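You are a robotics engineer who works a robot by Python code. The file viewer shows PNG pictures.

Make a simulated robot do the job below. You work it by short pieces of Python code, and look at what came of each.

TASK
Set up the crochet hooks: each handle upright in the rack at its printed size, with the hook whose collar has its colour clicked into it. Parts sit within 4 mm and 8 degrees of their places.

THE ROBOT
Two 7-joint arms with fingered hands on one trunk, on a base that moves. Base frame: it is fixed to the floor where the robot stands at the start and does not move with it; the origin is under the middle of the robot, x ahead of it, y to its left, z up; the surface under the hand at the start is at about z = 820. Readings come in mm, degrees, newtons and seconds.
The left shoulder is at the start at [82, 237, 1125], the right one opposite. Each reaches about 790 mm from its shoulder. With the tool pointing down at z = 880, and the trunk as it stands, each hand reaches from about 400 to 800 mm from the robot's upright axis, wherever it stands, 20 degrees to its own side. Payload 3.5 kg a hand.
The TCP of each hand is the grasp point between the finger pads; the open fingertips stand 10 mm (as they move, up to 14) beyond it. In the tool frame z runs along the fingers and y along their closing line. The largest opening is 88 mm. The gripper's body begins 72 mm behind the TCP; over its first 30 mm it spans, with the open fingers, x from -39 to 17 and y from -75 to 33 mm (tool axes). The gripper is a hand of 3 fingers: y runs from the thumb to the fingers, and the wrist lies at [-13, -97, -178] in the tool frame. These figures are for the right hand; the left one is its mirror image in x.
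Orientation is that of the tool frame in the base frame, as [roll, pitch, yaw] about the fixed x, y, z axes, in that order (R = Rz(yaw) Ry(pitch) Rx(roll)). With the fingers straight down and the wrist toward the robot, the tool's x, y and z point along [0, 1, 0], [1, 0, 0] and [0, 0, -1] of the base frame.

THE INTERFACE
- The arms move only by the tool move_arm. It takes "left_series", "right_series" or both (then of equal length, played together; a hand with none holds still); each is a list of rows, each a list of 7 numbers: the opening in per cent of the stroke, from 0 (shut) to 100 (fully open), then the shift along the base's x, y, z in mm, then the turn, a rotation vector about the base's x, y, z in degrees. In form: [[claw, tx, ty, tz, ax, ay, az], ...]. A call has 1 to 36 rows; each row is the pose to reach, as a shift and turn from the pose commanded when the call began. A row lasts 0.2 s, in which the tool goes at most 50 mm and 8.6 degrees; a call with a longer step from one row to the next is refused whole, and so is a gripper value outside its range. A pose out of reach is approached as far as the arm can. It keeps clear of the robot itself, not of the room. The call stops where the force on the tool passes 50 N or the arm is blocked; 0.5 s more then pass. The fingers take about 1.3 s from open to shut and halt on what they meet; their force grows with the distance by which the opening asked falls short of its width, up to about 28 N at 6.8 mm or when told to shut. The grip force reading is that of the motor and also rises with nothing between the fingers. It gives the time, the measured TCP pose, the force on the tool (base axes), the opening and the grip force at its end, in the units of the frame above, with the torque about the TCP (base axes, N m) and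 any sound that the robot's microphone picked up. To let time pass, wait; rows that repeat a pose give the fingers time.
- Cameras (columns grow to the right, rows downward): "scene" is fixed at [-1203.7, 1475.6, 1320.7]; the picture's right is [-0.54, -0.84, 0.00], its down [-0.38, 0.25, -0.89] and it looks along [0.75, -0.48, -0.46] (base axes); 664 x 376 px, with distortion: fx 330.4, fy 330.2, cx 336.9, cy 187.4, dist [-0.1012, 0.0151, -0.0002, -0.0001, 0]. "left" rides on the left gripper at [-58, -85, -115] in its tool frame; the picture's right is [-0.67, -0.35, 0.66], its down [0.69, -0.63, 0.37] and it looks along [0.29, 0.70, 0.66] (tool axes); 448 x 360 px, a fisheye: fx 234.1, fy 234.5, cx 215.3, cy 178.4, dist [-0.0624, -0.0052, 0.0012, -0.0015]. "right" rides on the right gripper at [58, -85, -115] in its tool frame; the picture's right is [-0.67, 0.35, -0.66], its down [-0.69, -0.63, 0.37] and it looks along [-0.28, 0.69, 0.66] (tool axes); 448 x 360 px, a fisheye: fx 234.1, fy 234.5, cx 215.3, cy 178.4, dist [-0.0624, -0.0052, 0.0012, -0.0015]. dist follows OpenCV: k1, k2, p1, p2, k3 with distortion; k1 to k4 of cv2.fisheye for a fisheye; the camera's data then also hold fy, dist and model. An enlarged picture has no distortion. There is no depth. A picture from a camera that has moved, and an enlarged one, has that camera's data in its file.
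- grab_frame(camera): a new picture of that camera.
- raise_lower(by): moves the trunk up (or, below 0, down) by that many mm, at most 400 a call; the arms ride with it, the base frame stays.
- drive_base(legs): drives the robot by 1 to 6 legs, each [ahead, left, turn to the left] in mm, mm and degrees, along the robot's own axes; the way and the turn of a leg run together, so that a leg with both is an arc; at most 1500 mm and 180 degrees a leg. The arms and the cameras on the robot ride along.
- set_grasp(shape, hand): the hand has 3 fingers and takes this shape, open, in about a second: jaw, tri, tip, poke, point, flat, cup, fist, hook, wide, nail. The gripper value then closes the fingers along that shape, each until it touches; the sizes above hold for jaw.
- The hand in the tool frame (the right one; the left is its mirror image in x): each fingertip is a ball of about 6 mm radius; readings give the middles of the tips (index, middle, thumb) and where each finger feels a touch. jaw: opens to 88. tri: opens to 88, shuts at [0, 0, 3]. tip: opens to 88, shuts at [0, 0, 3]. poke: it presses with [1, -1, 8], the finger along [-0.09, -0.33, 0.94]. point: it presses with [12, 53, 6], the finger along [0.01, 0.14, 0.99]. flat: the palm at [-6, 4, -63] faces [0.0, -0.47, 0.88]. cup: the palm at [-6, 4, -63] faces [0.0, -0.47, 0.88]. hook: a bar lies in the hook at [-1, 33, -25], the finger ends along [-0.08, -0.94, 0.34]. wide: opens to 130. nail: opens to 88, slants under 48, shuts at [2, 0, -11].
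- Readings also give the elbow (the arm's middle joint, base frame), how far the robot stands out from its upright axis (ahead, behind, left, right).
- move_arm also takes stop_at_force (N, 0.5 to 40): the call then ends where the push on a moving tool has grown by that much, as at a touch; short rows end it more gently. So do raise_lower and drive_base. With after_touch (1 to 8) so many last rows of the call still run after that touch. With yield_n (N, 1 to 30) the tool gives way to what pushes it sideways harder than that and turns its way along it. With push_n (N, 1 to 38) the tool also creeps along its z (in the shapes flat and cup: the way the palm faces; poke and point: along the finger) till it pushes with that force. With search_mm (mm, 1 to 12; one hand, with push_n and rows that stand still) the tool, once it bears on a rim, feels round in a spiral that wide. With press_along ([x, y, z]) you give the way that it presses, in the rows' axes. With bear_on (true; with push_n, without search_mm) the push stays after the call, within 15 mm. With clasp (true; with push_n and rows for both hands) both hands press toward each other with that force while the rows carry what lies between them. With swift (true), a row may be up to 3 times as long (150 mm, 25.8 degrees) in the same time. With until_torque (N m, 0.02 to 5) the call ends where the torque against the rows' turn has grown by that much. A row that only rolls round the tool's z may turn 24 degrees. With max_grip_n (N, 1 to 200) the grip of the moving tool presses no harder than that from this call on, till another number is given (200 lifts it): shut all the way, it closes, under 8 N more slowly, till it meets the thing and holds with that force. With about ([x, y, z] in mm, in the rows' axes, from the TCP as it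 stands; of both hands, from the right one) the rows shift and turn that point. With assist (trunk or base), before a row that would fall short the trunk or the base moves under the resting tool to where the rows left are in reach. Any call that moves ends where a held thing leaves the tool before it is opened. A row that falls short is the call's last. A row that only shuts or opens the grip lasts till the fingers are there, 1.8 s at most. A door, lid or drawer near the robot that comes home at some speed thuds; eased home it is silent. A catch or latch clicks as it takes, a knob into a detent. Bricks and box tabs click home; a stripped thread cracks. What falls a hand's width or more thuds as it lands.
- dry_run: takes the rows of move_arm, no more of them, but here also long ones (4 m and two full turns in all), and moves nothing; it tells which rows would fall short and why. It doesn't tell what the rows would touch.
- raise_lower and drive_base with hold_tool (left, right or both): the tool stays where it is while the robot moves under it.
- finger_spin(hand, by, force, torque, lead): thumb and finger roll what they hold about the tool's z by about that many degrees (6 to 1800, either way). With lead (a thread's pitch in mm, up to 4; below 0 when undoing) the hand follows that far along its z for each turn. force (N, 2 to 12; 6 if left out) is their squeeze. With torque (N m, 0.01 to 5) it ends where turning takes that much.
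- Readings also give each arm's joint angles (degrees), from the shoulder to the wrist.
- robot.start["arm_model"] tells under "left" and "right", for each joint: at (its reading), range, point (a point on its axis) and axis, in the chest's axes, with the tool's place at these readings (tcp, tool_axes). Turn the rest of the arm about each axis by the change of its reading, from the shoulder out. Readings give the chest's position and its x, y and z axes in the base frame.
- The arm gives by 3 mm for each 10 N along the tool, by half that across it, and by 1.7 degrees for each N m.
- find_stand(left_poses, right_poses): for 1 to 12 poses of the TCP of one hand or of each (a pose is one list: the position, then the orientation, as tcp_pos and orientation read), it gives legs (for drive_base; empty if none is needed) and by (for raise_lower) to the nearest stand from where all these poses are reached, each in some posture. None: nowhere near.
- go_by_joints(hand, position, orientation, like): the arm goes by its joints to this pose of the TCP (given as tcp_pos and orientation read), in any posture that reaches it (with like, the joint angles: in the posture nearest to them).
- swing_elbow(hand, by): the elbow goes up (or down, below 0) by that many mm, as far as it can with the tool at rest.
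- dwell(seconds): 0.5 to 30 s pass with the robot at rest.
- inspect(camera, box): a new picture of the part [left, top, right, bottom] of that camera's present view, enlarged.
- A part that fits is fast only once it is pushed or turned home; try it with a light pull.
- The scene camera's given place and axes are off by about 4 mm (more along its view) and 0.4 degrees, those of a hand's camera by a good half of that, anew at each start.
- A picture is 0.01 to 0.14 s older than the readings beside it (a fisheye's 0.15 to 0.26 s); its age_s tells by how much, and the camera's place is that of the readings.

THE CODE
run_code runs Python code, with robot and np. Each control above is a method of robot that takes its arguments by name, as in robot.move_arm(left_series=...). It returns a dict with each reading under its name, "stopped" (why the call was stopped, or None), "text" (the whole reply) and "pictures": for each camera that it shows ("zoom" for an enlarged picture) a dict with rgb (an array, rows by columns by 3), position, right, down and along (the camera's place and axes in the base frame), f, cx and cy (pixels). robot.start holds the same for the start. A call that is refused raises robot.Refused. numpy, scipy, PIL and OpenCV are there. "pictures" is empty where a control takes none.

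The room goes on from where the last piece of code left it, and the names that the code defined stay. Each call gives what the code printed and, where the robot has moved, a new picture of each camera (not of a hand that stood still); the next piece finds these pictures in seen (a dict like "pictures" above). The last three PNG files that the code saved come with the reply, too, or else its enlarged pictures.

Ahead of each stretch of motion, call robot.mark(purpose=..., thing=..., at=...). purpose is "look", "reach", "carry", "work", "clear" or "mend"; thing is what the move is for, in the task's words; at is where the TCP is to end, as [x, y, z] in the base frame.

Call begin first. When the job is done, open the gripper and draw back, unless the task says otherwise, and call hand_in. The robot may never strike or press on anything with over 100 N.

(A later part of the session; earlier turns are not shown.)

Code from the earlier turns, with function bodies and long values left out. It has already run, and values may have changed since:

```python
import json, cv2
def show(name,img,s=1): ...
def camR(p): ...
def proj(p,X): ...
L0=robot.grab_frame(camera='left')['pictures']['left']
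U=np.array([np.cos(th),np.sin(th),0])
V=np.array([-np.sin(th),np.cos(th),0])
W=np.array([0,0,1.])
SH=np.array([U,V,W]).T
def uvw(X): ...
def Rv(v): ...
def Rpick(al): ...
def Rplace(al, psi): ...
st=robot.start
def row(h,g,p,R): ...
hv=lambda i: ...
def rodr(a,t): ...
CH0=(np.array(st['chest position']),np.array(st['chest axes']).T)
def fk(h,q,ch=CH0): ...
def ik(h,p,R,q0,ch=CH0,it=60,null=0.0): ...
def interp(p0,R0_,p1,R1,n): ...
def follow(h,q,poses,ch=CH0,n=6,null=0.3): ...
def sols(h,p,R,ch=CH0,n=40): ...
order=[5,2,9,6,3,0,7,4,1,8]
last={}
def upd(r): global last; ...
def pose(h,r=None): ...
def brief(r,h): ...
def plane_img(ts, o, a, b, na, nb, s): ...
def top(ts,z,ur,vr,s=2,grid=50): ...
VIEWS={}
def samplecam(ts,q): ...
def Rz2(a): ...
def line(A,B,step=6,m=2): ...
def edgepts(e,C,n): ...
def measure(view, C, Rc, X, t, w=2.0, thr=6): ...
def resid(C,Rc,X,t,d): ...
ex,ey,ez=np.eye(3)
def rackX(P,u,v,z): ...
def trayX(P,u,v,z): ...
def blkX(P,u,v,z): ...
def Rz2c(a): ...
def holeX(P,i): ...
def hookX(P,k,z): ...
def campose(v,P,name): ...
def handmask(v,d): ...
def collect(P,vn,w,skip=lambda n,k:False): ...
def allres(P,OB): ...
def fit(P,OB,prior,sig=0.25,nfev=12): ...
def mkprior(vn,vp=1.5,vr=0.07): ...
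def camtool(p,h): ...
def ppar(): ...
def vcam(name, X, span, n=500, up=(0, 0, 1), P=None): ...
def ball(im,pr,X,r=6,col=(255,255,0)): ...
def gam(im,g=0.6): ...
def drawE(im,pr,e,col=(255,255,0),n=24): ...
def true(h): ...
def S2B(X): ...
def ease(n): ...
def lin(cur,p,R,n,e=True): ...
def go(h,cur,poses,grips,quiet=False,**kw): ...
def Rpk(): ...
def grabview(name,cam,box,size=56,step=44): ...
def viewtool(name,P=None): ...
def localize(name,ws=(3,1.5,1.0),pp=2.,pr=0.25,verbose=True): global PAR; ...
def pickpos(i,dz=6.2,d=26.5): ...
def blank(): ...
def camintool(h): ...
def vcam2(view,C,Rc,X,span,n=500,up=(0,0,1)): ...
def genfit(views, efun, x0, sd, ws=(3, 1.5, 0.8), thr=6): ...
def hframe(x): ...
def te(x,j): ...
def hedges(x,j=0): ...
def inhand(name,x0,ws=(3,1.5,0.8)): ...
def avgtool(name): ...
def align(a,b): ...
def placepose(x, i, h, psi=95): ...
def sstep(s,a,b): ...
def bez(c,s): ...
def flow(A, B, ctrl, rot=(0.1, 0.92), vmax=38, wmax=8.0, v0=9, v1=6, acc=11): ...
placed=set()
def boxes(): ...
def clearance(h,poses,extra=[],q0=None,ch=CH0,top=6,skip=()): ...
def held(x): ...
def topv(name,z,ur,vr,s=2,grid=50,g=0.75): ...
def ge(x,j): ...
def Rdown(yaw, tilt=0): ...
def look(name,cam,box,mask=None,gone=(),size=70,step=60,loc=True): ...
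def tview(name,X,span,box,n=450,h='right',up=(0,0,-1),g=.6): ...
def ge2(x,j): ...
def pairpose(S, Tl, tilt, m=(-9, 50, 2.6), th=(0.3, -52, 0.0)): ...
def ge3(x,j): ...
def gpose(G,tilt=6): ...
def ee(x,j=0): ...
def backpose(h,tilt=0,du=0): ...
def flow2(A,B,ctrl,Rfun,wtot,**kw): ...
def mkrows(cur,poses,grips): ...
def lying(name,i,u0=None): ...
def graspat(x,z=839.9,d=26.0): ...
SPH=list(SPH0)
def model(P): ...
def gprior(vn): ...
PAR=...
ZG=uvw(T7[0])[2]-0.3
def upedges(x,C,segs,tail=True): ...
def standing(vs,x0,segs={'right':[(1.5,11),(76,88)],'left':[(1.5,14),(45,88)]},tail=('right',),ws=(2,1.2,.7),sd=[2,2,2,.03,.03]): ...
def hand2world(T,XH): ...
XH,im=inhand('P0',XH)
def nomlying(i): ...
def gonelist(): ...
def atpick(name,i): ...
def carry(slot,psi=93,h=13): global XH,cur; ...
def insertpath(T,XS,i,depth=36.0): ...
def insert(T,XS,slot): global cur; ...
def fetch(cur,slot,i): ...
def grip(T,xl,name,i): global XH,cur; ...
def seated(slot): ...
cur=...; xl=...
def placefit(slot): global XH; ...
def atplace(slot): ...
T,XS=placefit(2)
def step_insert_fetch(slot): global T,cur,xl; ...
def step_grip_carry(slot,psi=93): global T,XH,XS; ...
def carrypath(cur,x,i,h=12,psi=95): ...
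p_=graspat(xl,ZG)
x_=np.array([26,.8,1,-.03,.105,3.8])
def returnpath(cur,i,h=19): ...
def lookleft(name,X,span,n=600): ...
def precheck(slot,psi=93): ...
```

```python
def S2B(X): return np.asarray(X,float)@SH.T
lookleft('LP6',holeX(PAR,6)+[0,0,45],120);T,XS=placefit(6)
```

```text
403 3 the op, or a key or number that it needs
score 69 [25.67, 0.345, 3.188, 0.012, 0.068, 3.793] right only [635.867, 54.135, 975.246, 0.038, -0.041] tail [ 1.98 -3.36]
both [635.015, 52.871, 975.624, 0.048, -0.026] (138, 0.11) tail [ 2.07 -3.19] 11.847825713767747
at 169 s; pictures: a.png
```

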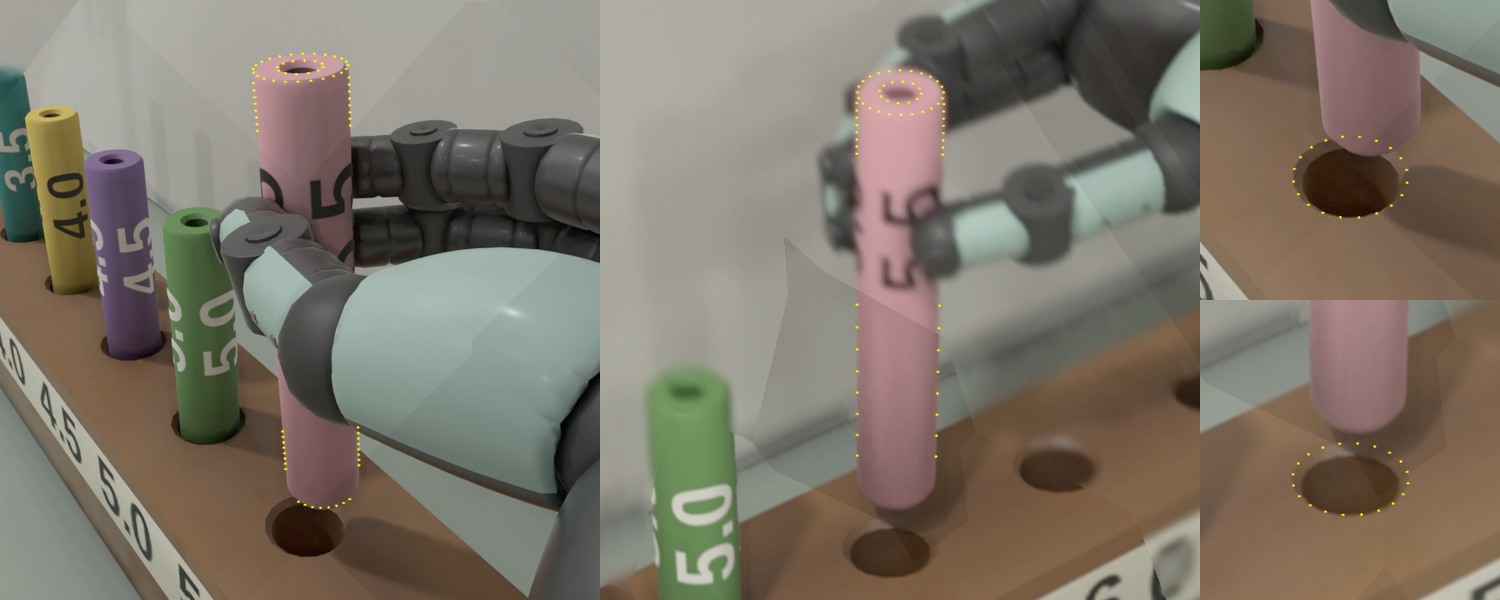

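```python
def step_grip_carry(slot,psi=93):
    global T,XS,XH
    ok,im=grip(T,xl,'H%d'%slot,order[slot]);show('b.png',cv2.resize(im,(500,500)))
    if not ok: return
    XH=np.array([XH[0],XH[1]+0.8,XH[2]-0.7,-0.025,0.087,3.8])
    if carry(slot,psi): T,XS=atplace(slot)
step_insert_fetch(6)
```

```text
t 171.8 stop None uvw [635.98  49.4  902.6 ] F [ 0.74 -0.84  0.1 ] T [-0.02, 0.01, 0.02] w 10.4 gf 5.9 q [ 44.  47. -44.  84.  -2.   7. 144.]
    right_touch : [[5.1, 7.2, 2.3], [-8.9, 8.2, 3.1], [0.7, -7.1, 2.9]]
    right joints allow a turn about the tool's z of : [50.0, -70.0]
   true [636.16  49.77 903.68] true-goal [-1.26  0.59  1.47] [ 0.15 -0.05 -0.06] true-read [0.18 0.36 1.08] tips [[6.2, 12.1, 3.1], [-9.1, 11.8, 3.0], [0.7, -12.4, 2.8]]
elbow [ 349.8  -340.27  955.9 ]
18 rows; margin 11 err 0.0; [('s0', 'tray', 8, 17), ('s2', 'tray', 9, 17), ('s0', 'handle6', 9, 0), ('s1', 'tray', 9, 17)]
every row is in reach
t 177.8 stop None uvw [437.5   53.68 860.7 ] F [-0.5  -0.44  0.  ] T [0.01, -0.03, -0.01] w 26.5 gf 0.0 q [ 126.   43. -139.  117.  -52.   -7.  158.]
    right joints allow a turn about the tool's z of : [0.0, -290.0]
   true [437.03  53.39 858.25] true-goal [-2.09  0.56 -0.06] [-0.08  0.14  0.44] true-read [-0.47 -0.29 -2.45] tips [[5.8, 20.4, 3.7], [-8.9, 20.0, 3.5], [0.4, -20.7, 3.4]]
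elbow [ 405.49 -198.29 1281.3 ]
K7 311 0.062 dp [1.49 0.52 0.34] dr [0.09 0.03 0.06] sd [0.1  0.14 0.2 ] tcp [439.57  53.76 859.13]
true-goal [0.45 0.93 0.81] [-0.06  0.24  0.46] [[5.8, 20.4, 3.7], [-8.9, 20.0, 3.5], [0.4, -20.7, 3.4]]
lying brown [413.054, 54.074, 0.002] shift [-0.07  1.45 -0.01] (61, 0.126)
seated 6 [637.74  53.91 927.75   0.     0.  ] (47, 0.316)
at 178 s; pictures: scene, right, a.png
```

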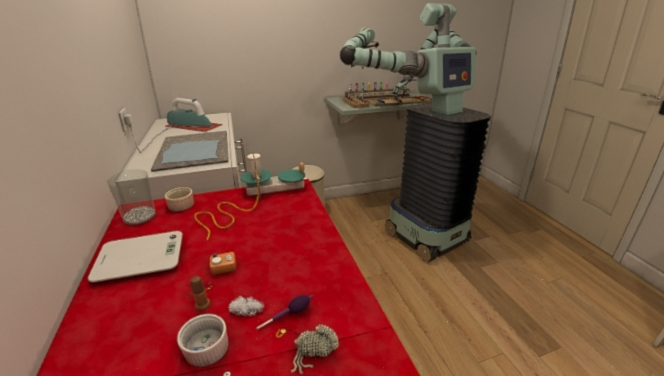

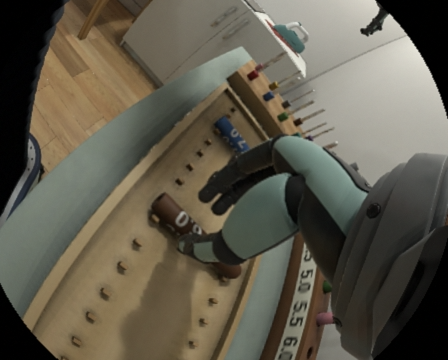

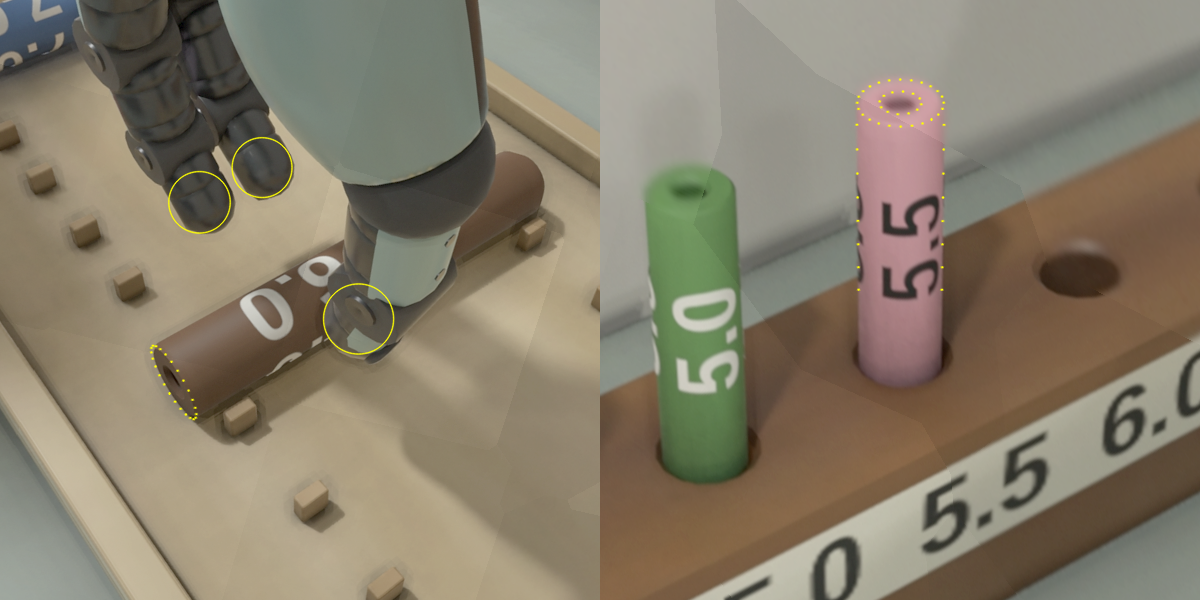

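```python
if precheck(7): step_grip_carry(7)
```

```text
pre every row is in reach
t 180.7 stop None uvw [438.13  54.05 839.8 ] F [ 0.09  0.85 -0.2 ] T [-0.01, -0.02, -0.01] w 13.2 gf 6.0 q [ 123.   40. -140.  115.  -46.  -11.  154.]
    right_touch : [[5.2, 8.1, 2.5], [-8.5, 7.8, 3.5], [0.3, -8.1, 1.8]]
    right joints allow a turn about the tool's z of : [90.0, -290.0]
   true [437.55  53.71 839.09] true-goal [-1.5  -0.43 -0.03] [ 0.24  0.17 -0.28] true-read [-0.57 -0.34 -0.71] tips [[4.0, 11.6, 3.0], [-9.2, 12.8, 3.0], [0.4, -12.2, 1.4]]
181.2 [[5.6, 8.3, 3.2], [-9.5, 7.8, 2.8], [0.1, -7.2, 3.3]] [[4.0, 11.6, 3.0], [-8.8, 11.7, 2.7], [-0.1, -12.9, 3.2]] [-0.5, -0.01, 0.3] 6.0
inhand [25.12, 0.385, 2.812, -0.007, 0.061, 3.789] [0.11 0.28 0.38 0.   0.   0.06] (82, 0.081) tail [-69.1   -0.24   8.6 ] at x=-2 [-2.    0.2   4.48]
GRIP OK 4.478571803082318
17 rows; margin 19 err 0.0; [('x0', 'rack', 12, 16), ('x0', 'tray', 24, 0), ('x0', 'handle6', 30, 16), ('s2', 'tray', 31, 0), ('s4', 'wall', 31, 16)]
every row is in reach
t 185.5 stop None uvw [634.67   1.19 953.6 ] F [ 0.41  0.   -0.1 ] T [0.0, 0.02, 0.02] w 11.9 gf 5.9 q [ 44.  58. -44.  92.   6.   7. 141.]
    right_touch : [[5.1, 7.9, 2.0], [-8.8, 7.9, 3.9], [-0.2, -7.4, 2.5]]
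    right joints allow a turn about the tool's z of : [40.0, -90.0]
   true [635.86   3.68 953.02] true-goal [-1.39  0.26  1.11] [ 0.03  0.37 -0.08] true-read [ 1.19  2.48 -0.58] tips [[4.0, 11.6, 3.0], [-8.8, 11.7, 2.7], [-0.2, -12.2, 2.8]]
[[5.7, 7.8, 2.8], [-8.4, 8.2, 3.0], [0.4, -7.7, 3.3]] [0.05, 0.17, -0.14] [ 346.73 -383.36 1000.2 ]
P7 466 0.082 dp [ 1.   -0.98 -1.51] dr [0.04 0.12 0.06] sd [0.19 0.1  0.18] tcp [636.19   1.96 951.61]
true-goal [-1.05 -1.46 -0.3 ] [-0.04  0.41 -0.02]
score 64 [24.739, 0.599, 3.18, -0.0, 0.072, 3.827] right only [636.084, 7.279, 975.988, 0.018, -0.014] tail [ 0.22 -1.81]
both [635.2, 6.019, 976.271, 0.029, 0.0] (136, 0.165) tail [ 0.33 -1.66] 12.494628810180984
at 186 s; pictures: scene, right, b.png, a.png
```

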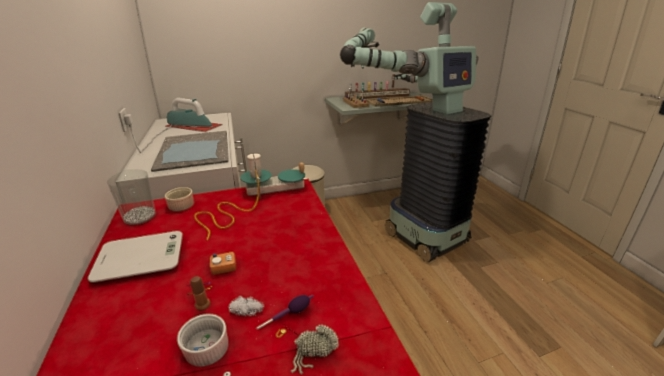

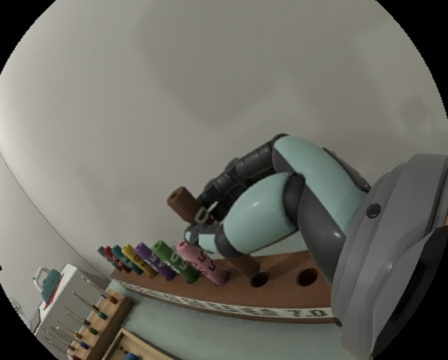

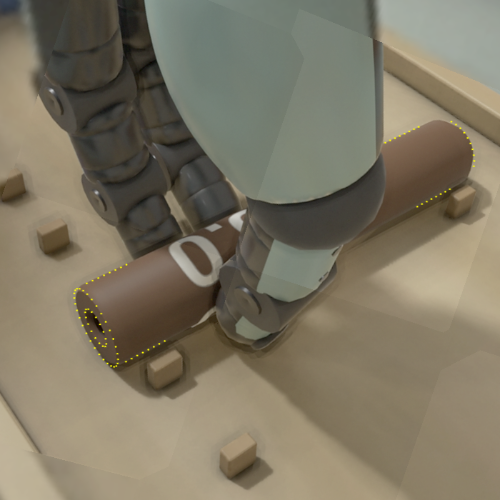

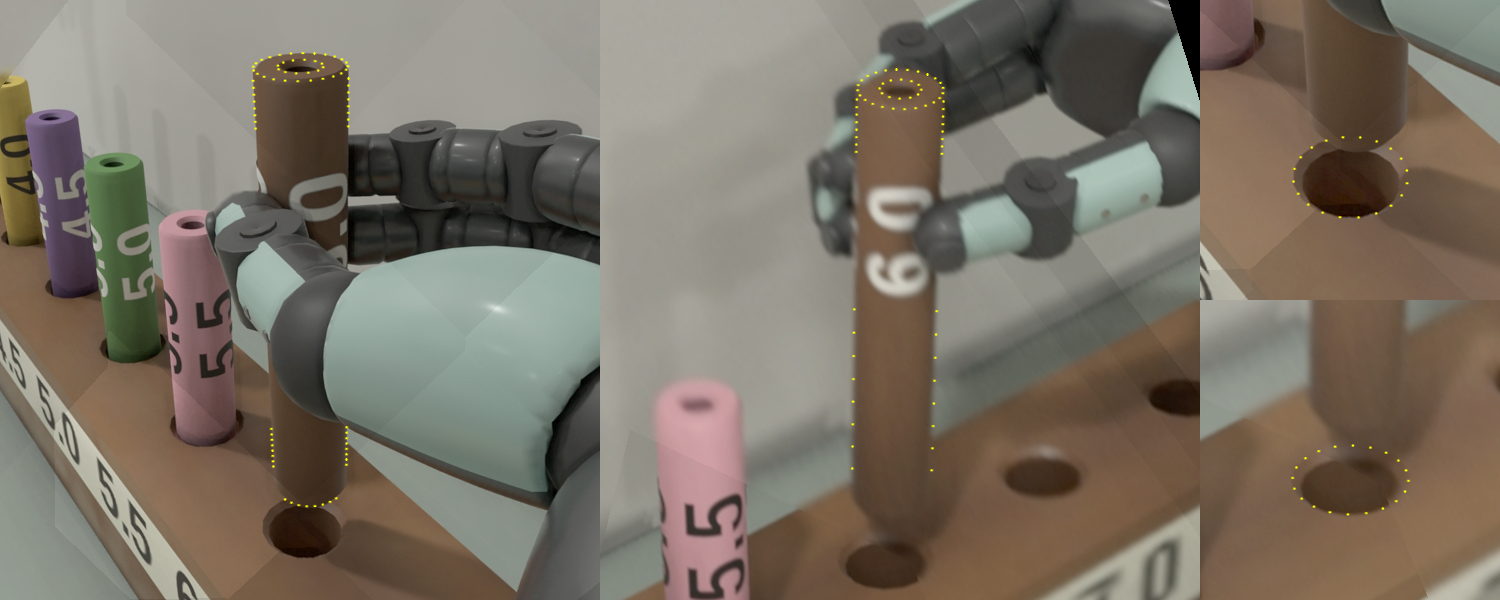

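```python
def minclear(h,poses,keys,extra=[]):
    B={k:b for k,b in boxes().items() if any(k.startswith(a) for a in keys)};m=(999,)
    for k,(p,R) in enumerate(poses):
        for j,(c,r) in enumerate([(np.array(c)*[1 if h=='right' else -1,1,1],r) for c,r in SPH]+list(extra)):
            X=uvw(p+R@np.array(c))
            for b,(lo,hi) in B.items(): m=min(m,(round(float(np.linalg.norm(X-np.clip(X,lo,hi))-r),1),j,b,k))
    return m
p_=insertpath(T,XS,7)[-1];placed.add(7);m=minclear('right',returnpath(p_,1)[1:],['handle','hook','wall']);placed.discard(7);print(m)
if m[0]>5: step_insert_fetch(7)
```

```text
(0.8, 1, 'handle7', 2)
at 186 s; pictures: none, as the robot has not moved
```

```python
def returnpath(cur,i,h=19):
    B=graspat(nomlying(i),ZG+h);left=uvw(B[0])[1]>uvw(cur[0])[1]
    c2=cur[0]-50*V-90*U+[0,0,70] if left else (cur[0]+B[0])/2+[0,0,70]-40*V
    return flow(cur,B,[cur[0]-80*cur[1][:,2]+[0,0,30],c2,B[0]+[0,0,60]],rot=(0.12,0.88))
placed.add(7);m=minclear('right',returnpath(p_,1)[1:],['handle','hook','wall']);placed.discard(7);print(m,[uvw(p).round().tolist() for p,R in returnpath(p_,1)])
if m[0]>5: step_insert_fetch(7)
```

```text
(9.3, 0, 'handle7', 0) [[638.0, -6.0, 907.0], [633.0, -23.0, 918.0], [621.0, -32.0, 929.0], [609.0, -32.0, 934.0], [598.0, -27.0, 938.0], [586.0, -20.0, 940.0], [574.0, -12.0, 941.0], [562.0, -1.0, 941.0], [550.0, 11.0, 940.0], [538.0, 25.0, 939.0], [526.0, 40.0, 936.0], [513.0, 56.0, 933.0], [501.0, 73.0, 928.0], [488.0, 92.0, 922.0], [476.0, 112.0, 915.0], [462.0, 134.0, 904.0], [450.0, 156.0, 891.0], [442.0, 171.0, 877.0], [439.0, 178.0, 865.0], [438.0, 179.0, 858.0]]
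t 188.4 stop None uvw [638.47   4.05 903.1 ] F [ 0.87  0.64 -0.3 ] T [0.03, 0.02, -0.02] w 11.6 gf 6.4 q [ 41.  52. -44.  85.   4.  12. 136.]
    right_touch : [[4.7, 7.9, 2.9], [-8.3, 8.5, 2.6], [0.1, -8.1, 3.3]]
    right joints allow a turn about the tool's z of : [40.0, -70.0]
   true [636.96   4.35 904.09] true-goal [-0.66  1.06  0.9 ] [ 0.06 -0.19 -0.04] true-read [-1.51  0.3   0.99] tips [[4.0, 11.6, 3.0], [-8.8, 11.7, 2.7], [1.0, -12.4, 3.1]]
elbow [ 341.96 -367.14  974.1 ]
18 rows; margin 17 err 0.0; [('s0', 'tray', 9, 17), ('s2', 'tray', 9, 17), ('s0', 'handle7', 9, 0), ('s1', 'tray', 10, 17)]
every row is in reach
t 194.6 stop None uvw [439.69 178.93 858.8 ] F [ 0.46 -0.19 -1.  ] T [0.0, -0.01, -0.03] w 27.1 gf 0.1 q [ 125.   24. -131.   99.  -45.   -1.  162.]
    right joints allow a turn about the tool's z of : [20.0, -130.0]
   true [439.29 178.73 858.52] true-goal [1.16 0.18 0.2 ] [ 0.11 -0.02  0.09] true-read [-0.4  -0.2  -0.28] tips [[5.2, 19.9, 3.4], [-9.4, 20.7, 2.3], [0.4, -21.6, 3.3]]
elbow [ 399.18 -101.32 1257.4 ]
K8 220 0.077 dp [-0.51  0.11  0.79] dr [0.04 0.12 0.05] sd [0.11 0.18 0.22] tcp [438.6  178.86 859.43]
true-goal [0.47 0.31 1.11] [0.11 0.17 0.17] [[5.2, 19.9, 3.4], [-9.4, 20.7, 2.3], [0.4, -21.6, 3.3]]
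lying blue [411.984, 179.701, -0.005] shift [-0.14  1.36 -0.01] (60, 0.079)
seated 7 [637.65   7.73 927.47  -0.    -0.  ] (41, 0.213)
at 195 s; pictures: scene, right, a.png
```

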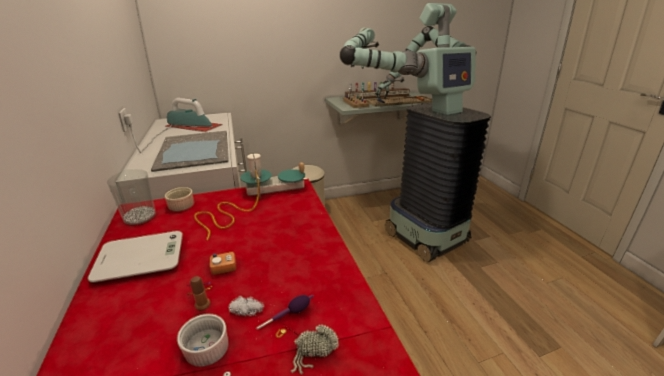

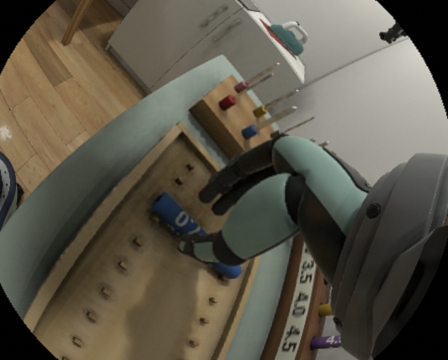

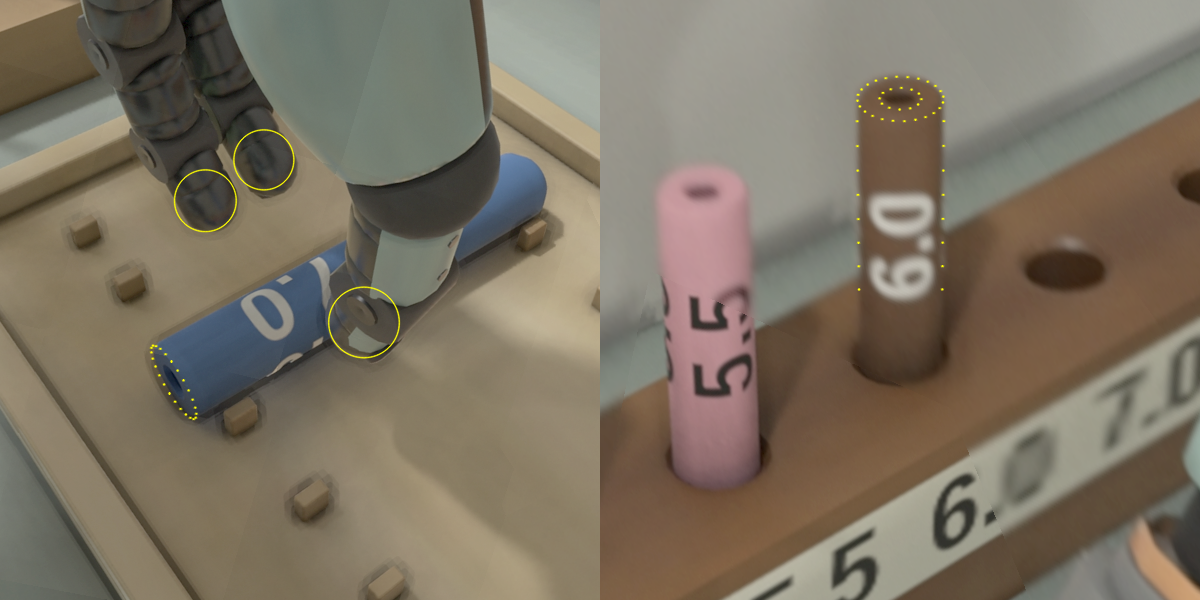

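```python
xl[2]=0.002
x_=np.array([26,.8,1,-.03,.105,3.8]);m=minclear('right',carrypath(graspat(xl,ZG),x_,8,13,93),['handle','hook','wall'],held(x_));print(m)
if m[0]>12 and precheck(8): step_grip_carry(8)
```

```text
(29.4, 12, 'handle7', 15)
pre every row is in reach
t 197.7 stop None uvw [437.94 179.3  838.6 ] F [-0.17 -2.11  0.6 ] T [0.01, 0.0, 0.03] w 12.7 gf 6.2 q [ 124.   22. -132.   97.  -43.   -4.  162.]
    right_touch : [[5.4, 7.7, 3.4], [-10.3, 8.0, 3.4], [0.5, -7.9, 3.0]]
    right joints allow a turn about the tool's z of : [10.0, -120.0]
   true [438.16 179.56 837.86] true-goal [ 0.18 -0.19 -1.26] [-0.07 -0.13  0.15] true-read [ 0.23  0.26 -0.74] tips [[5.0, 11.9, 3.1], [-10.6, 12.1, 2.8], [-0.9, -12.1, 2.8]]
198.2 [[5.4, 8.3, 2.9], [-9.7, 8.3, 4.1], [-0.4, -8.3, 2.9]] [[5.0, 11.9, 3.1], [-10.6, 12.1, 2.8], [-0.9, -12.1, 2.8]] [0.02, -0.53, 0.1] 5.7
inhand [25.856, 0.028, 1.571, -0.016, 0.07, 3.758] [0.12 0.3  0.41 0.   0.   0.07] (81, 0.073) tail [-68.3   -1.47   8.14] at x=-2 [-2.   -0.42  3.51]
GRIP OK 3.5132832665485205
17 rows; margin 22 err 0.0; [('x0', 'rack', 12, 16), ('x0', 'tray', 25, 0), ('x0', 'handle7', 29, 13), ('s2', 'tray', 31, 0), ('s4', 'wall', 31, 16)]
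every row is in reach
t 203.1 stop None uvw [637.76 -43.28 950.  ] F [ 1.11  0.09 -0.2 ] T [0.0, 0.01, 0.02] w 11.3 gf 5.5 q [ 40.  63. -41.  92.   1.  13. 145.]
    right_touch : [[5.1, 8.6, 2.9], [-9.6, 8.1, 3.9], [1.6, -8.3, 3.6]]
    right joints allow a turn about the tool's z of : [30.0, -90.0]
   true [637.13 -40.2  950.09] true-goal [-0.54  1.06 -0.99] [-0.04  0.01  0.03] true-read [-0.62  3.08  0.09] tips [[5.0, 11.9, 3.1], [-8.5, 12.3, 4.5], [0.5, -13.1, 2.9]]
[[5.0, 7.9, 2.3], [-9.4, 7.3, 3.3], [1.1, -7.2, 3.5]] [0.05, 0.0, 0.25] [ 331.51 -407.72 1004.8 ]
P8 481 0.084 dp [ 0.6  -0.28  0.01] dr [0.01 0.13 0.08] sd [0.2  0.09 0.18] tcp [638.16 -41.24 949.92]
true-goal [ 0.48  0.02 -1.16] [-0.07  0.17  0.08]
407 0 the op, or a key or number that it needs
score 72 [26.047, 1.915, 2.093, -0.051, 0.103, 3.81] right only [639.272, -36.81, 975.716, -0.03, 0.013] tail [-1.24  2.55]
both [638.398, -38.021, 975.958, -0.019, 0.028] (137, 0.088) tail [-1.1   2.73] 12.18220833998464
at 204 s; pictures: scene, right, b.png, a.png
```

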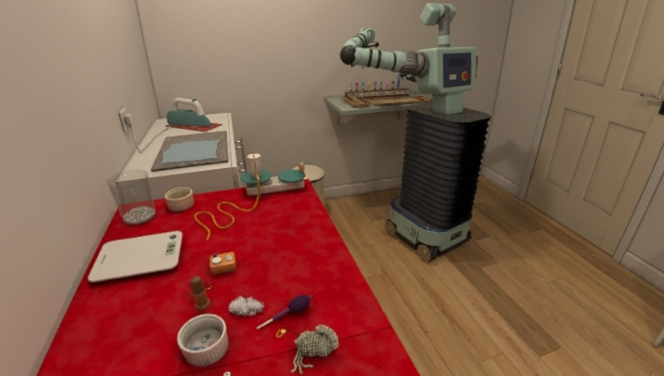

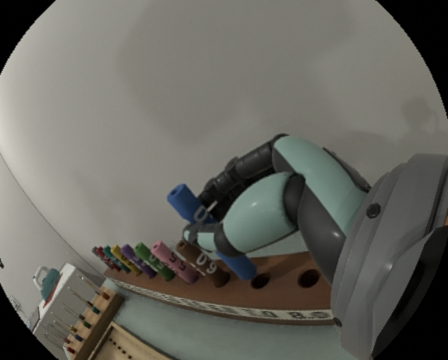

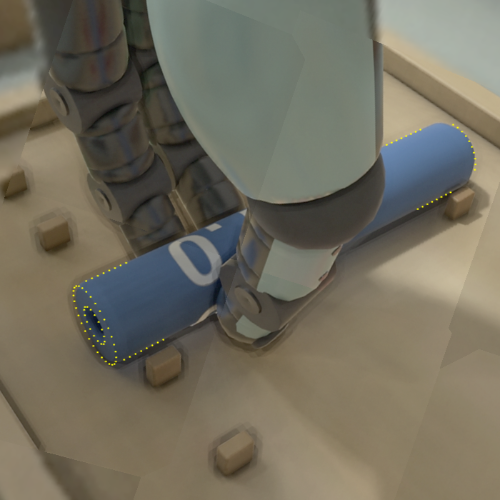

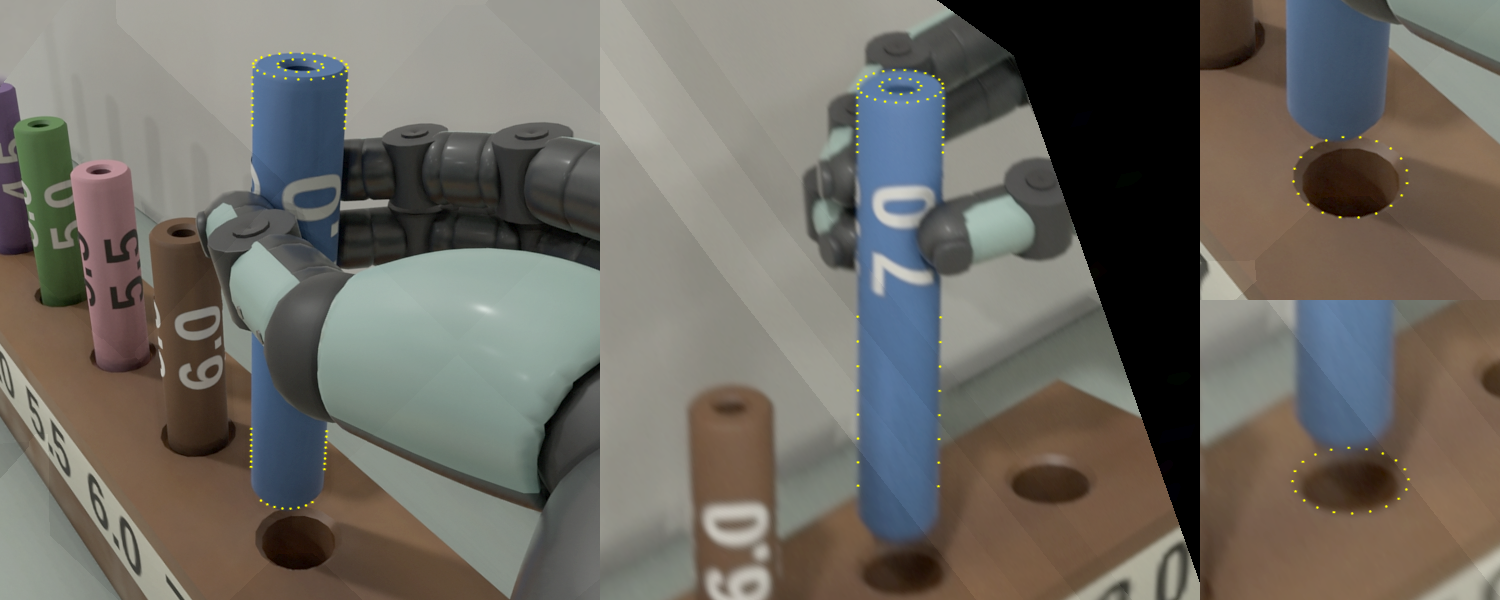

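```python
p_=insertpath(T,XS,8)[-1];placed.add(8);m=minclear('right',returnpath(p_,8)[1:],['handle','hook','wall']);placed.discard(8);print(m)
if m[0]>5: step_insert_fetch(8)
```

```text
(8.2, 0, 'handle8', 0)
t 206.0 stop None uvw [636.58 -42.35 902.4 ] F [0.17 0.15 1.  ] T [-0.01, -0.01, 0.02] w 10.1 gf 6.1 q [ 37.  57. -40.  86.  -2.  18. 138.]
    right_touch : [[5.2, 8.0, 2.4], [-8.9, 8.1, 2.7], [0.0, -7.8, 3.0]]
    right joints allow a turn about the tool's z of : [40.0, -70.0]
   true [637.5  -41.73 902.56] true-goal [-0.22  0.69  0.65] [-0.12 -0.02 -0.13] true-read [0.92 0.62 0.16] tips [[5.0, 11.9, 3.1], [-9.2, 10.6, 3.5], [0.5, -13.1, 2.9]]
elbow [ 325.   -394.34  978.  ]
18 rows; margin 17 err 0.0; [('s0', 'handle8', 8, 0), ('s0', 'tray', 8, 17), ('s2', 'tray', 9, 17), ('s1', 'tray', 9, 17)]
every row is in reach
t 211.8 stop None uvw [ 440.56 -114.04  859.4 ] F [-0.13  0.9   0.7 ] T [-0.05, 0.02, 0.02] w 27.5 gf 0.1 q [ 61.  89. -70. 127. -93.  40. 136.]
    right joints allow a turn about the tool's z of : [10.0, -250.0]
   true [ 439.91 -114.16  857.62] true-goal [-0.54  0.4  -0.7 ] [ 0.35 -0.07  0.11] true-read [-0.65 -0.12 -1.78] tips [[5.4, 20.8, 3.5], [-8.5, 19.4, 4.6], [-0.3, -21.3, 3.7]]
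elbow [ 317.31 -452.49 1142.5 ]
K9 384 0.092 dp [-0.03  1.98  0.16] dr [-0.05 -0.02  0.01] sd [0.08 0.08 0.12] tcp [ 439.87 -112.3   858.74]
true-goal [-0.57  2.26  0.42] [ 0.28 -0.17  0.14] [[5.4, 20.8, 3.5], [-8.5, 19.4, 4.6], [-0.3, -21.3, 3.7]]
lying orange [414.184, -114.774, 0.007] shift [-0.26 -0.01 -0.  ] (57, 0.091)
410 0 the op, or a key or number that it needs
seated 8 [637.32 -38.56 927.68  -0.    -0.  ] (50, 0.145)
at 212 s; pictures: scene, right, a.png
```

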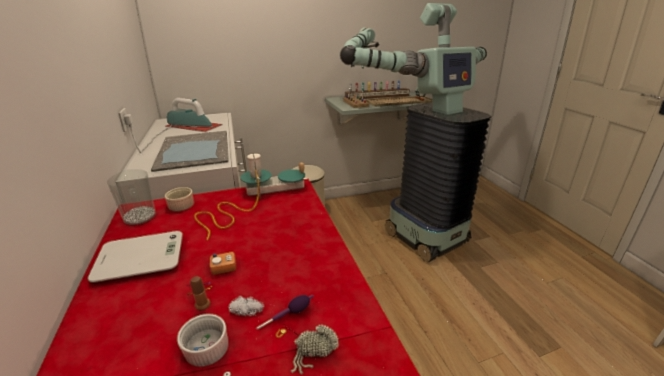

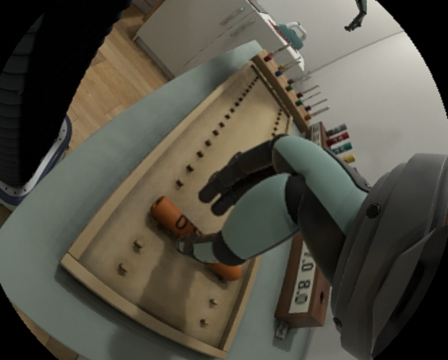

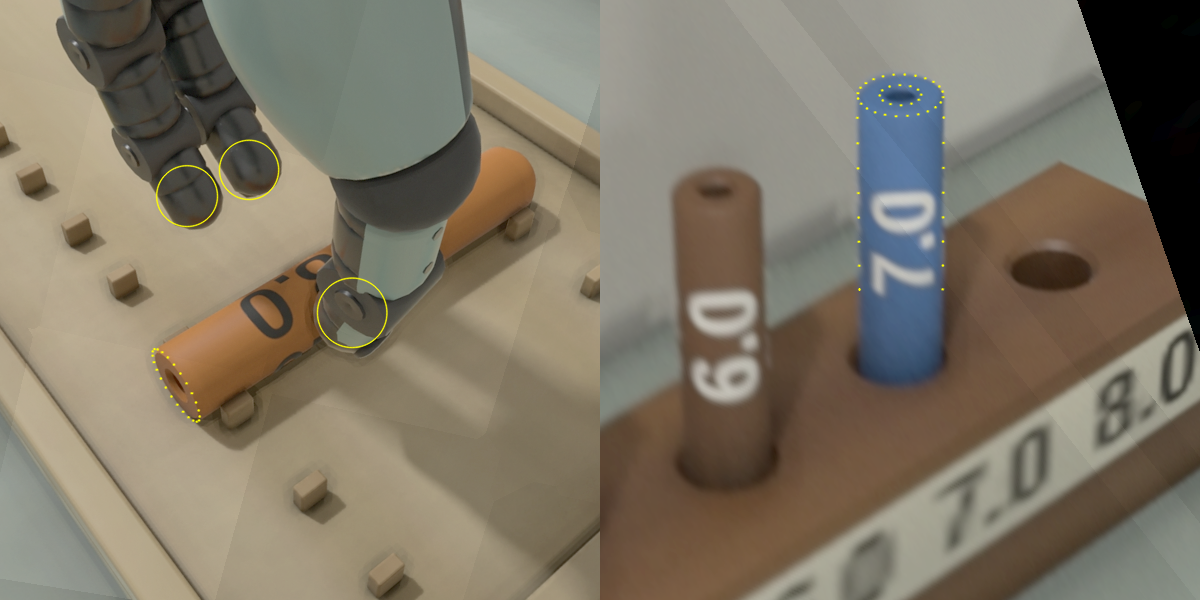

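```python
m=minclear('right',carrypath(graspat(xl,ZG),x_,9,13,93),['handle','hook','wall'],held(x_));print(m)
if m[0]>12 and precheck(9): step_grip_carry(9)
```

```text
(29.9, 12, 'handle8', 18)
pre every row is in reach
t 214.5 stop None uvw [ 439.33 -116.84  839.5 ] F [ 0.13  1.07 -0.5 ] T [0.04, 0.01, 0.01] w 10.4 gf 5.8 q [ 59.  87. -71. 125. -94.  38. 136.]
    right_touch : [[4.1, 6.7, 3.0], [-9.1, 7.4, 3.6], [0.5, -8.2, 2.7]]
    right joints allow a turn about the tool's z of : [10.0, -250.0]
   true [ 439.57 -116.89  840.03] true-goal [-0.62 -2.29  0.91] [-0.23 -0.03  0.25] true-read [ 0.24 -0.05  0.53] tips [[4.7, 11.0, 3.6], [-9.1, 11.8, 4.5], [-0.2, -13.3, 4.0]]
215.0 [[4.8, 7.2, 3.3], [-9.2, 7.3, 3.2], [0.3, -8.9, 3.5]] [[4.7, 11.0, 3.6], [-9.1, 11.8, 4.5], [-0.2, -13.3, 4.0]] [0.27, 1.19, 0.26] 6.0
inhand [25.264, 0.162, 3.849, -0.009, 0.06, 3.824] [0.1  0.29 0.37 0.   0.   0.07] (81, 0.076) tail [-68.96  -0.68   9.47] at x=-2 [-2.   -0.08  5.47]
GRIP OK 5.474548150772808
17 rows; margin 21 err 0.0; [('x0', 'rack', 12, 16), ('x0', 'tray', 23, 0), ('x0', 'handle8', 30, 16), ('s4', 'wall', 31, 16), ('s2', 'tray', 31, 0)]
every row is in reach
t 219.2 stop None uvw [636.52 -91.37 953.  ] F [ 1.39 -0.57 -0.3 ] T [-0.01, 0.01, 0.01] w 9.6 gf 6.2 q [ 38.  69. -41.  91.   7.  22. 138.]
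    right_touch : [[4.4, 7.1, 2.8], [-8.5, 6.9, 3.1], [-0.4, -9.1, 2.6]]
    right joints allow a turn about the tool's z of : [30.0, -90.0]
   true [635.33 -90.34 952.98] true-goal [-2.43 -0.98  1.12] [0.14 0.27 0.24] true-read [-1.19  1.03 -0.02] tips [[4.7, 11.0, 3.6], [-9.1, 11.8, 4.5], [-0.2, -13.3, 4.0]]
[[5.6, 7.1, 3.9], [-9.1, 6.6, 2.5], [0.0, -8.4, 3.1]] [0.12, -0.18, -0.3] [ 314.53 -432.44 1028.4 ]
P9 476 0.084 dp [ 1.83 -1.28 -0.24] dr [0.01 0.1  0.15] sd [0.21 0.1  0.18] tcp [637.54 -91.43 952.56]
true-goal [-0.22 -2.08  0.7 ] [0.09 0.31 0.26]
416 0 the op, or a key or number that it needs
416 20 the op, or a key or number that it needs
score 74 [25.314, 0.339, 3.121, -0.03, 0.084, 3.82] right only [637.093, -86.193, 977.52, -0.01, -0.001] tail [-1.67 -2.31]
both [636.728, -86.716, 977.663, -0.006, 0.004] (87, 0.05) tail [-1.66 -2.31] 13.886611397677143
at 220 s; pictures: scene, right, b.png, a.png
```

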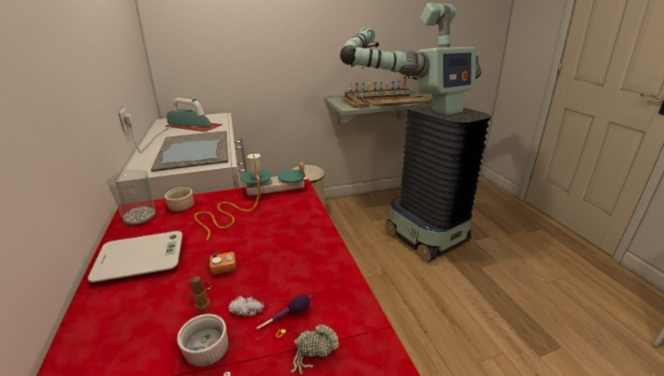

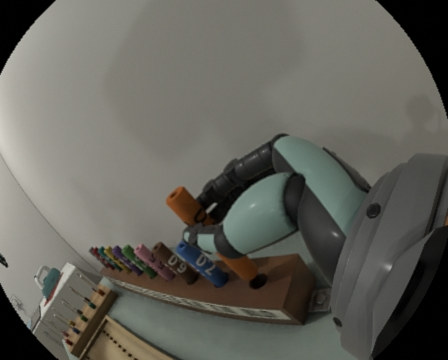

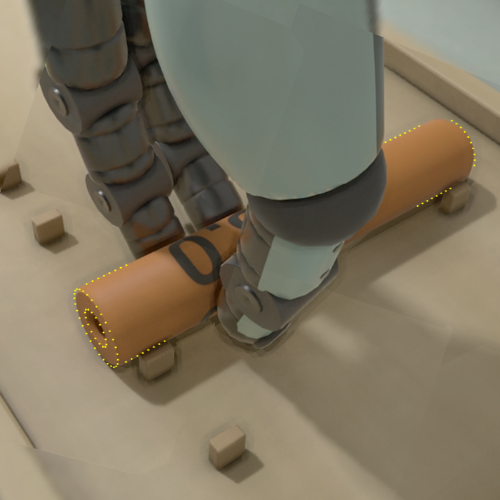

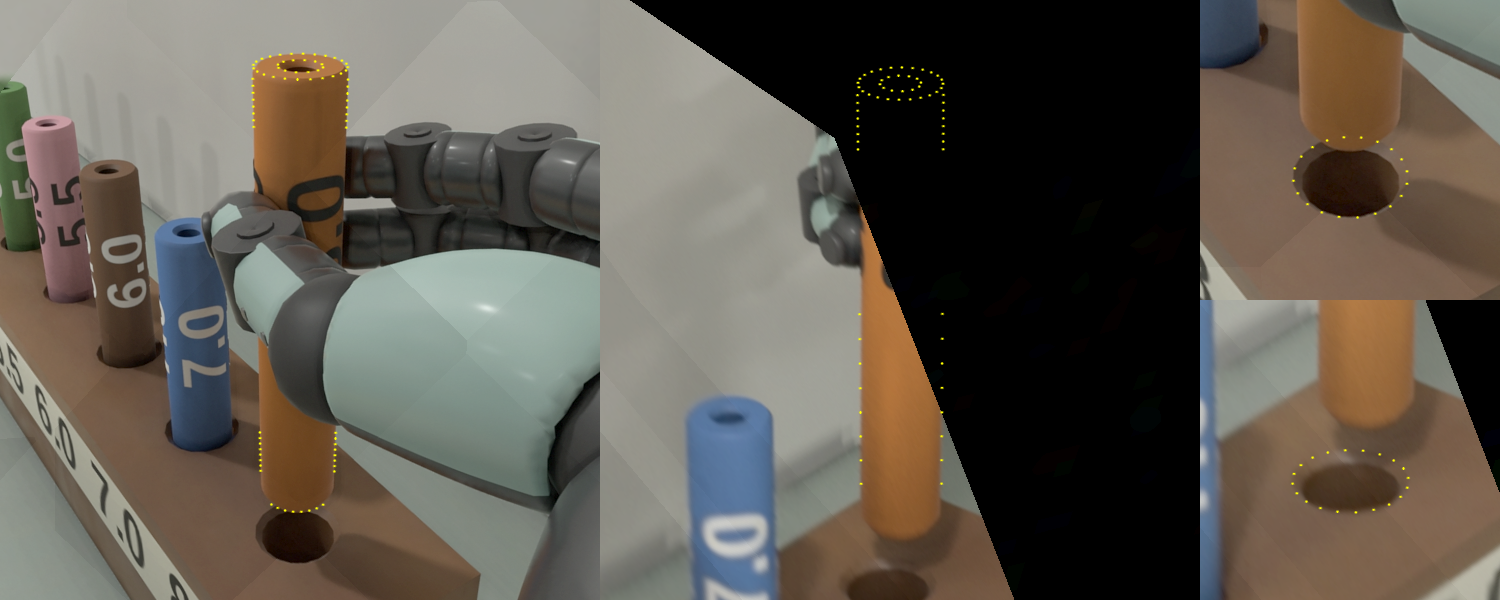

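```python
print(insert(T,XS,9));curR=cur
hookorder=['grey','red','teal','yellow','purple','green','pink','brown','blue','orange']
def chest_at(du,dv,dth,dz=0):
    Rb=Rv([0,0,dth]);return (S2B([du,dv,dz])+Rb@CH0[0],Rb@CH0[1])
def RL(yaw,tilt=0,pitch=0):
    # left hand: fingers down, tool y at azimuth yaw from U; tilt turns about tool y, pitch about tool x
    return Rv(W*yaw)@np.array([V,U,-W]).T@Rv([pitch,tilt,0])
ql=np.array(last['left_joint angles']);print(ql,last['stands out'])
for (du,dv,dth) in ((0,0,0),(60,-60,-15),(80,-100,-15),(80,-140,-15),(40,-140,-15),(80,-120,0)):
  ch=chest_at(du,dv,dth);print('stand',du,dv,dth,'shoulder',uvw(fk('left',ql,ch)[2][1]).round())
  for nm,X,Rr in (('pink',hookX(PAR,'pink',852),RL(0)),('red',hookX(PAR,'red',852),RL(0)),('purple',hookX(PAR,'purple',852),RL(0)),('s0',holeX(PAR,0)+[0,0,67],RL(0)),('s9',holeX(PAR,9)+[0,0,67],RL(-20))):
    o=follow('left',ql,[(S2B(X+[0,0,80]),Rr),(S2B(X),Rr)],ch,n=10,null=0.2);print('   ',nm,[round(a[1]) for a in o],[round(a[2]) for a in o],o[1][0].round())
```

```text
t 222.1 stop None uvw [638.4  -90.26 902.7 ] F [-0.12  0.07  1.7 ] T [0.02, -0.01, 0.0] w 10.1 gf 5.6 q [ 36.  63. -42.  84.   5.  27. 132.]
    right_touch : [[4.9, 7.1, 2.9], [-9.0, 6.6, 3.5], [0.2, -8.7, 3.2]]
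    right joints allow a turn about the tool's z of : [40.0, -70.0]
   true [639.4  -88.79 902.74] true-goal [ 0.72  0.2  -0.01] [ 0.03 -0.12 -0.15] true-read [1.   1.47 0.04] tips [[4.7, 11.0, 3.6], [-9.1, 11.8, 4.5], [-0.2, -13.3, 4.0]]
elbow [ 316.84 -418.39  995.  ]
True
[  69.3   85.7  -32.8  126.1  108.7 -103.4   90.3] [634.0, 230.0, 571.0, 552.0]
stand 0 0 0 shoulder [  19.  249. 1125.]
    pink [0, 0] [19, 23] [ 39.  73. -38. 121.  68. -70.  63.]
    red [0, 0] [14, 17] [ 46.  67. -45. 127.  65. -80.  77.]
    purple [0, 0] [60, 64] [ 62.  50. -46.  80.  73. -70.  45.]
    s0 [0, 0] [61, 62] [ 79.  40. -49.  64.  80. -77.  45.]
    s9 [17, 16] [12, 9] [104. -14. -58.  19.  77. -64.  40.]
stand 60 -60 -15 shoulder [ 143.  176. 1125.]
    pink [0, 0] [7, 10] [ 59. 122. -94. 134.  30. -22.  86.]
    red [18, 18] [0, 2] [ 39. 117. -70. 142.  28. -37. 102.]
    purple [0, 0] [38, 41] [ 27.  88. -31. 103.  78. -51.  47.]
    s0 [0, 0] [49, 47] [ 50.  79. -35.  97.  87. -72.  52.]
    s9 [0, 0] [56, 55] [ 88.  33. -67.  89.  78. -85.  82.]
stand 80 -100 -15 shoulder [ 163.  136. 1125.]
    pink [0, 0] [9, 15] [  69.  127. -107.  129.   39.  -13.   67.]
    red [0, 0] [1, 5] [ 61. 124. -97. 139.  23. -26.  94.]
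    purple [0, 0] [40, 43] [ 22.  95. -31. 101.  84. -40.  37.]
    s0 [0, 0] [49, 47] [ 43.  84. -29.  97.  91. -68.  45.]
    s9 [0, 0] [45, 44] [ 86.  41. -66. 100.  79. -86.  84.]
stand 80 -140 -15 shoulder [ 163.   96. 1125.]
    pink [0, 0] [10, 21] [ 34. 126. -79. 121. 102.   5.   1.]
    red [0, 0] [8, 12] [  68.  126. -105.  132.   31.  -17.   78.]
    purple [0, 0] [41, 50] [ 20.  95. -30.  94.  95. -37.  23.]
    s0 [0, 0] [55, 54] [ 38.  84. -24.  90.  95. -67.  35.]
    s9 [0, 0] [42, 41] [ 82.  47. -63. 103.  79. -85.  81.]
stand 40 -140 -15 shoulder [ 123.   96. 1125.]
    pink [0, 0] [16, 26] [ 50. 121. -86. 116.  76.  -6.  32.]
    red [0, 0] [14, 16] [ 55. 120. -88. 128.  39. -18.  77.]
    purple [0, 0] [55, 59] [ 25.  83. -23.  85.  93. -52.  21.]
    s0 [0, 0] [63, 64] [ 47.  76. -26.  80.  93. -72.  32.]
    s9 [0, 0] [52, 51] [ 81.  43. -60.  93.  79. -83.  72.]
stand 80 -120 0 shoulder [  99.  129. 1125.]
    pink [0, 0] [23, 26] [ 18. 102. -33. 118.  77. -32.  37.]
    red [0, 0] [13, 17] [ 13.  93. -23. 127.  67. -48.  54.]
    purple [0, 0] [55, 58] [ 46.  65. -33.  86.  84. -65.  27.]
    s0 [0, 0] [66, 65] [ 65.  58. -39.  79.  87. -78.  36.]
    s9 [0, 0] [46, 45] [ 90.  22. -65.  83.  78. -81.  69.]
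at 222 s; pictures: scene, right
```

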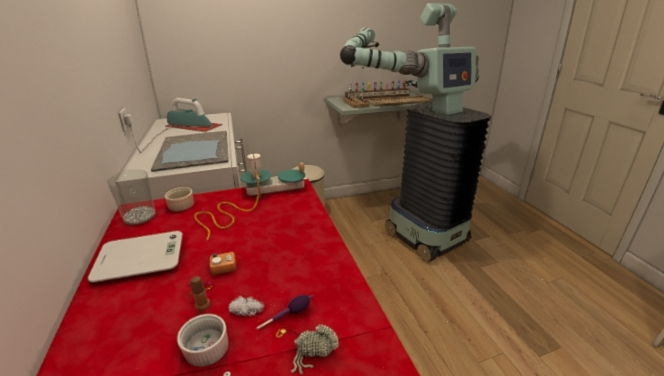

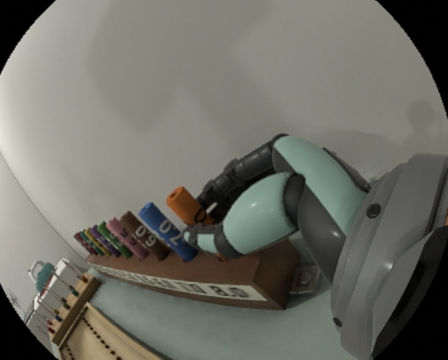

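```python
# hand outline: left camera's view of the right hand, rectified on planes of the tool frame
Tp=viewtool('P1');C,Rc=campose(VIEWS['L3'],PAR,'L3');Tp=viewtool('P0')
def toolplane(x0,s=4.5):
    zs=20-np.arange(int(150*s))/s;ys=80-np.arange(int(170*s))/s
    X=np.stack(np.broadcast_arrays(np.full((1,1),x0),ys[:,None],zs[None,:]),-1)
    Xw=uvw(Tp[0]+X@Tp[1].T);im=np.ascontiguousarray(gam(samplecam(VIEWS['L3']['ts'],(Xw-C)@Rc.T)[0].clip(0,255),.7))
    for y in range(-80,80,20): im[int((80-y)*s)-1,::3]=(255,255,0);cv2.putText(im,str(y),(2,int((80-y)*s)-4),0,.45,(255,0,0),1)
    for z in range(-120,20,20): im[::3,int((20-z)*s)]=(255,255,0);cv2.putText(im,str(z),(int((20-z)*s)+2,12),0,.45,(255,0,0),1)
    return im
show('a.png',np.hstack([toolplane(12.),toolplane(0.)]))
sc=st['pictures']['scene']
def sray(uv):
    k=sc['dist'];xy=cv2.undistortPoints(np.array([[uv]],float),np.array([[sc['f'],0,sc['cx']],[0,sc['fy'],sc['cy']],[0,0,1]]),np.array(k))[0,0]
    return np.r_[xy,1]@camR(sc)
for uv in((500,186),(560,222),(620,262),(340,196),(428,262),(388,236),(468,238)):
    d=sray(uv);print(uv,uvw(sc['position']-d*sc['position'][2]/d[2]).round())
ims=[]
for n,k in(('G0','teal'),('D0','green'),('G0','green')):
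    im,pr=vcam(n,hookX(PAR,k,852),36,440);im=gam(im,.7)
    for z in(PAR['bz'],858.5): drawE(im,pr,('c',hookX(PAR,k,z),ex,ey,PAR['cr'],0,360))
    ims.append(im)
show('b.png',np.hstack(ims))
```

```text
(500, 186) [  482. -1096.     0.]
(560, 222) [ -159. -1110.     0.]
(620, 262) [ -658. -1087.     0.]
(340, 196) [757. 344.   0.]
(428, 262) [-216.  101.    0.]
(388, 236) [112. 215.   0.]
(468, 238) [ -88. -297.    0.]
at 222 s; pictures: a.png, b.png
```

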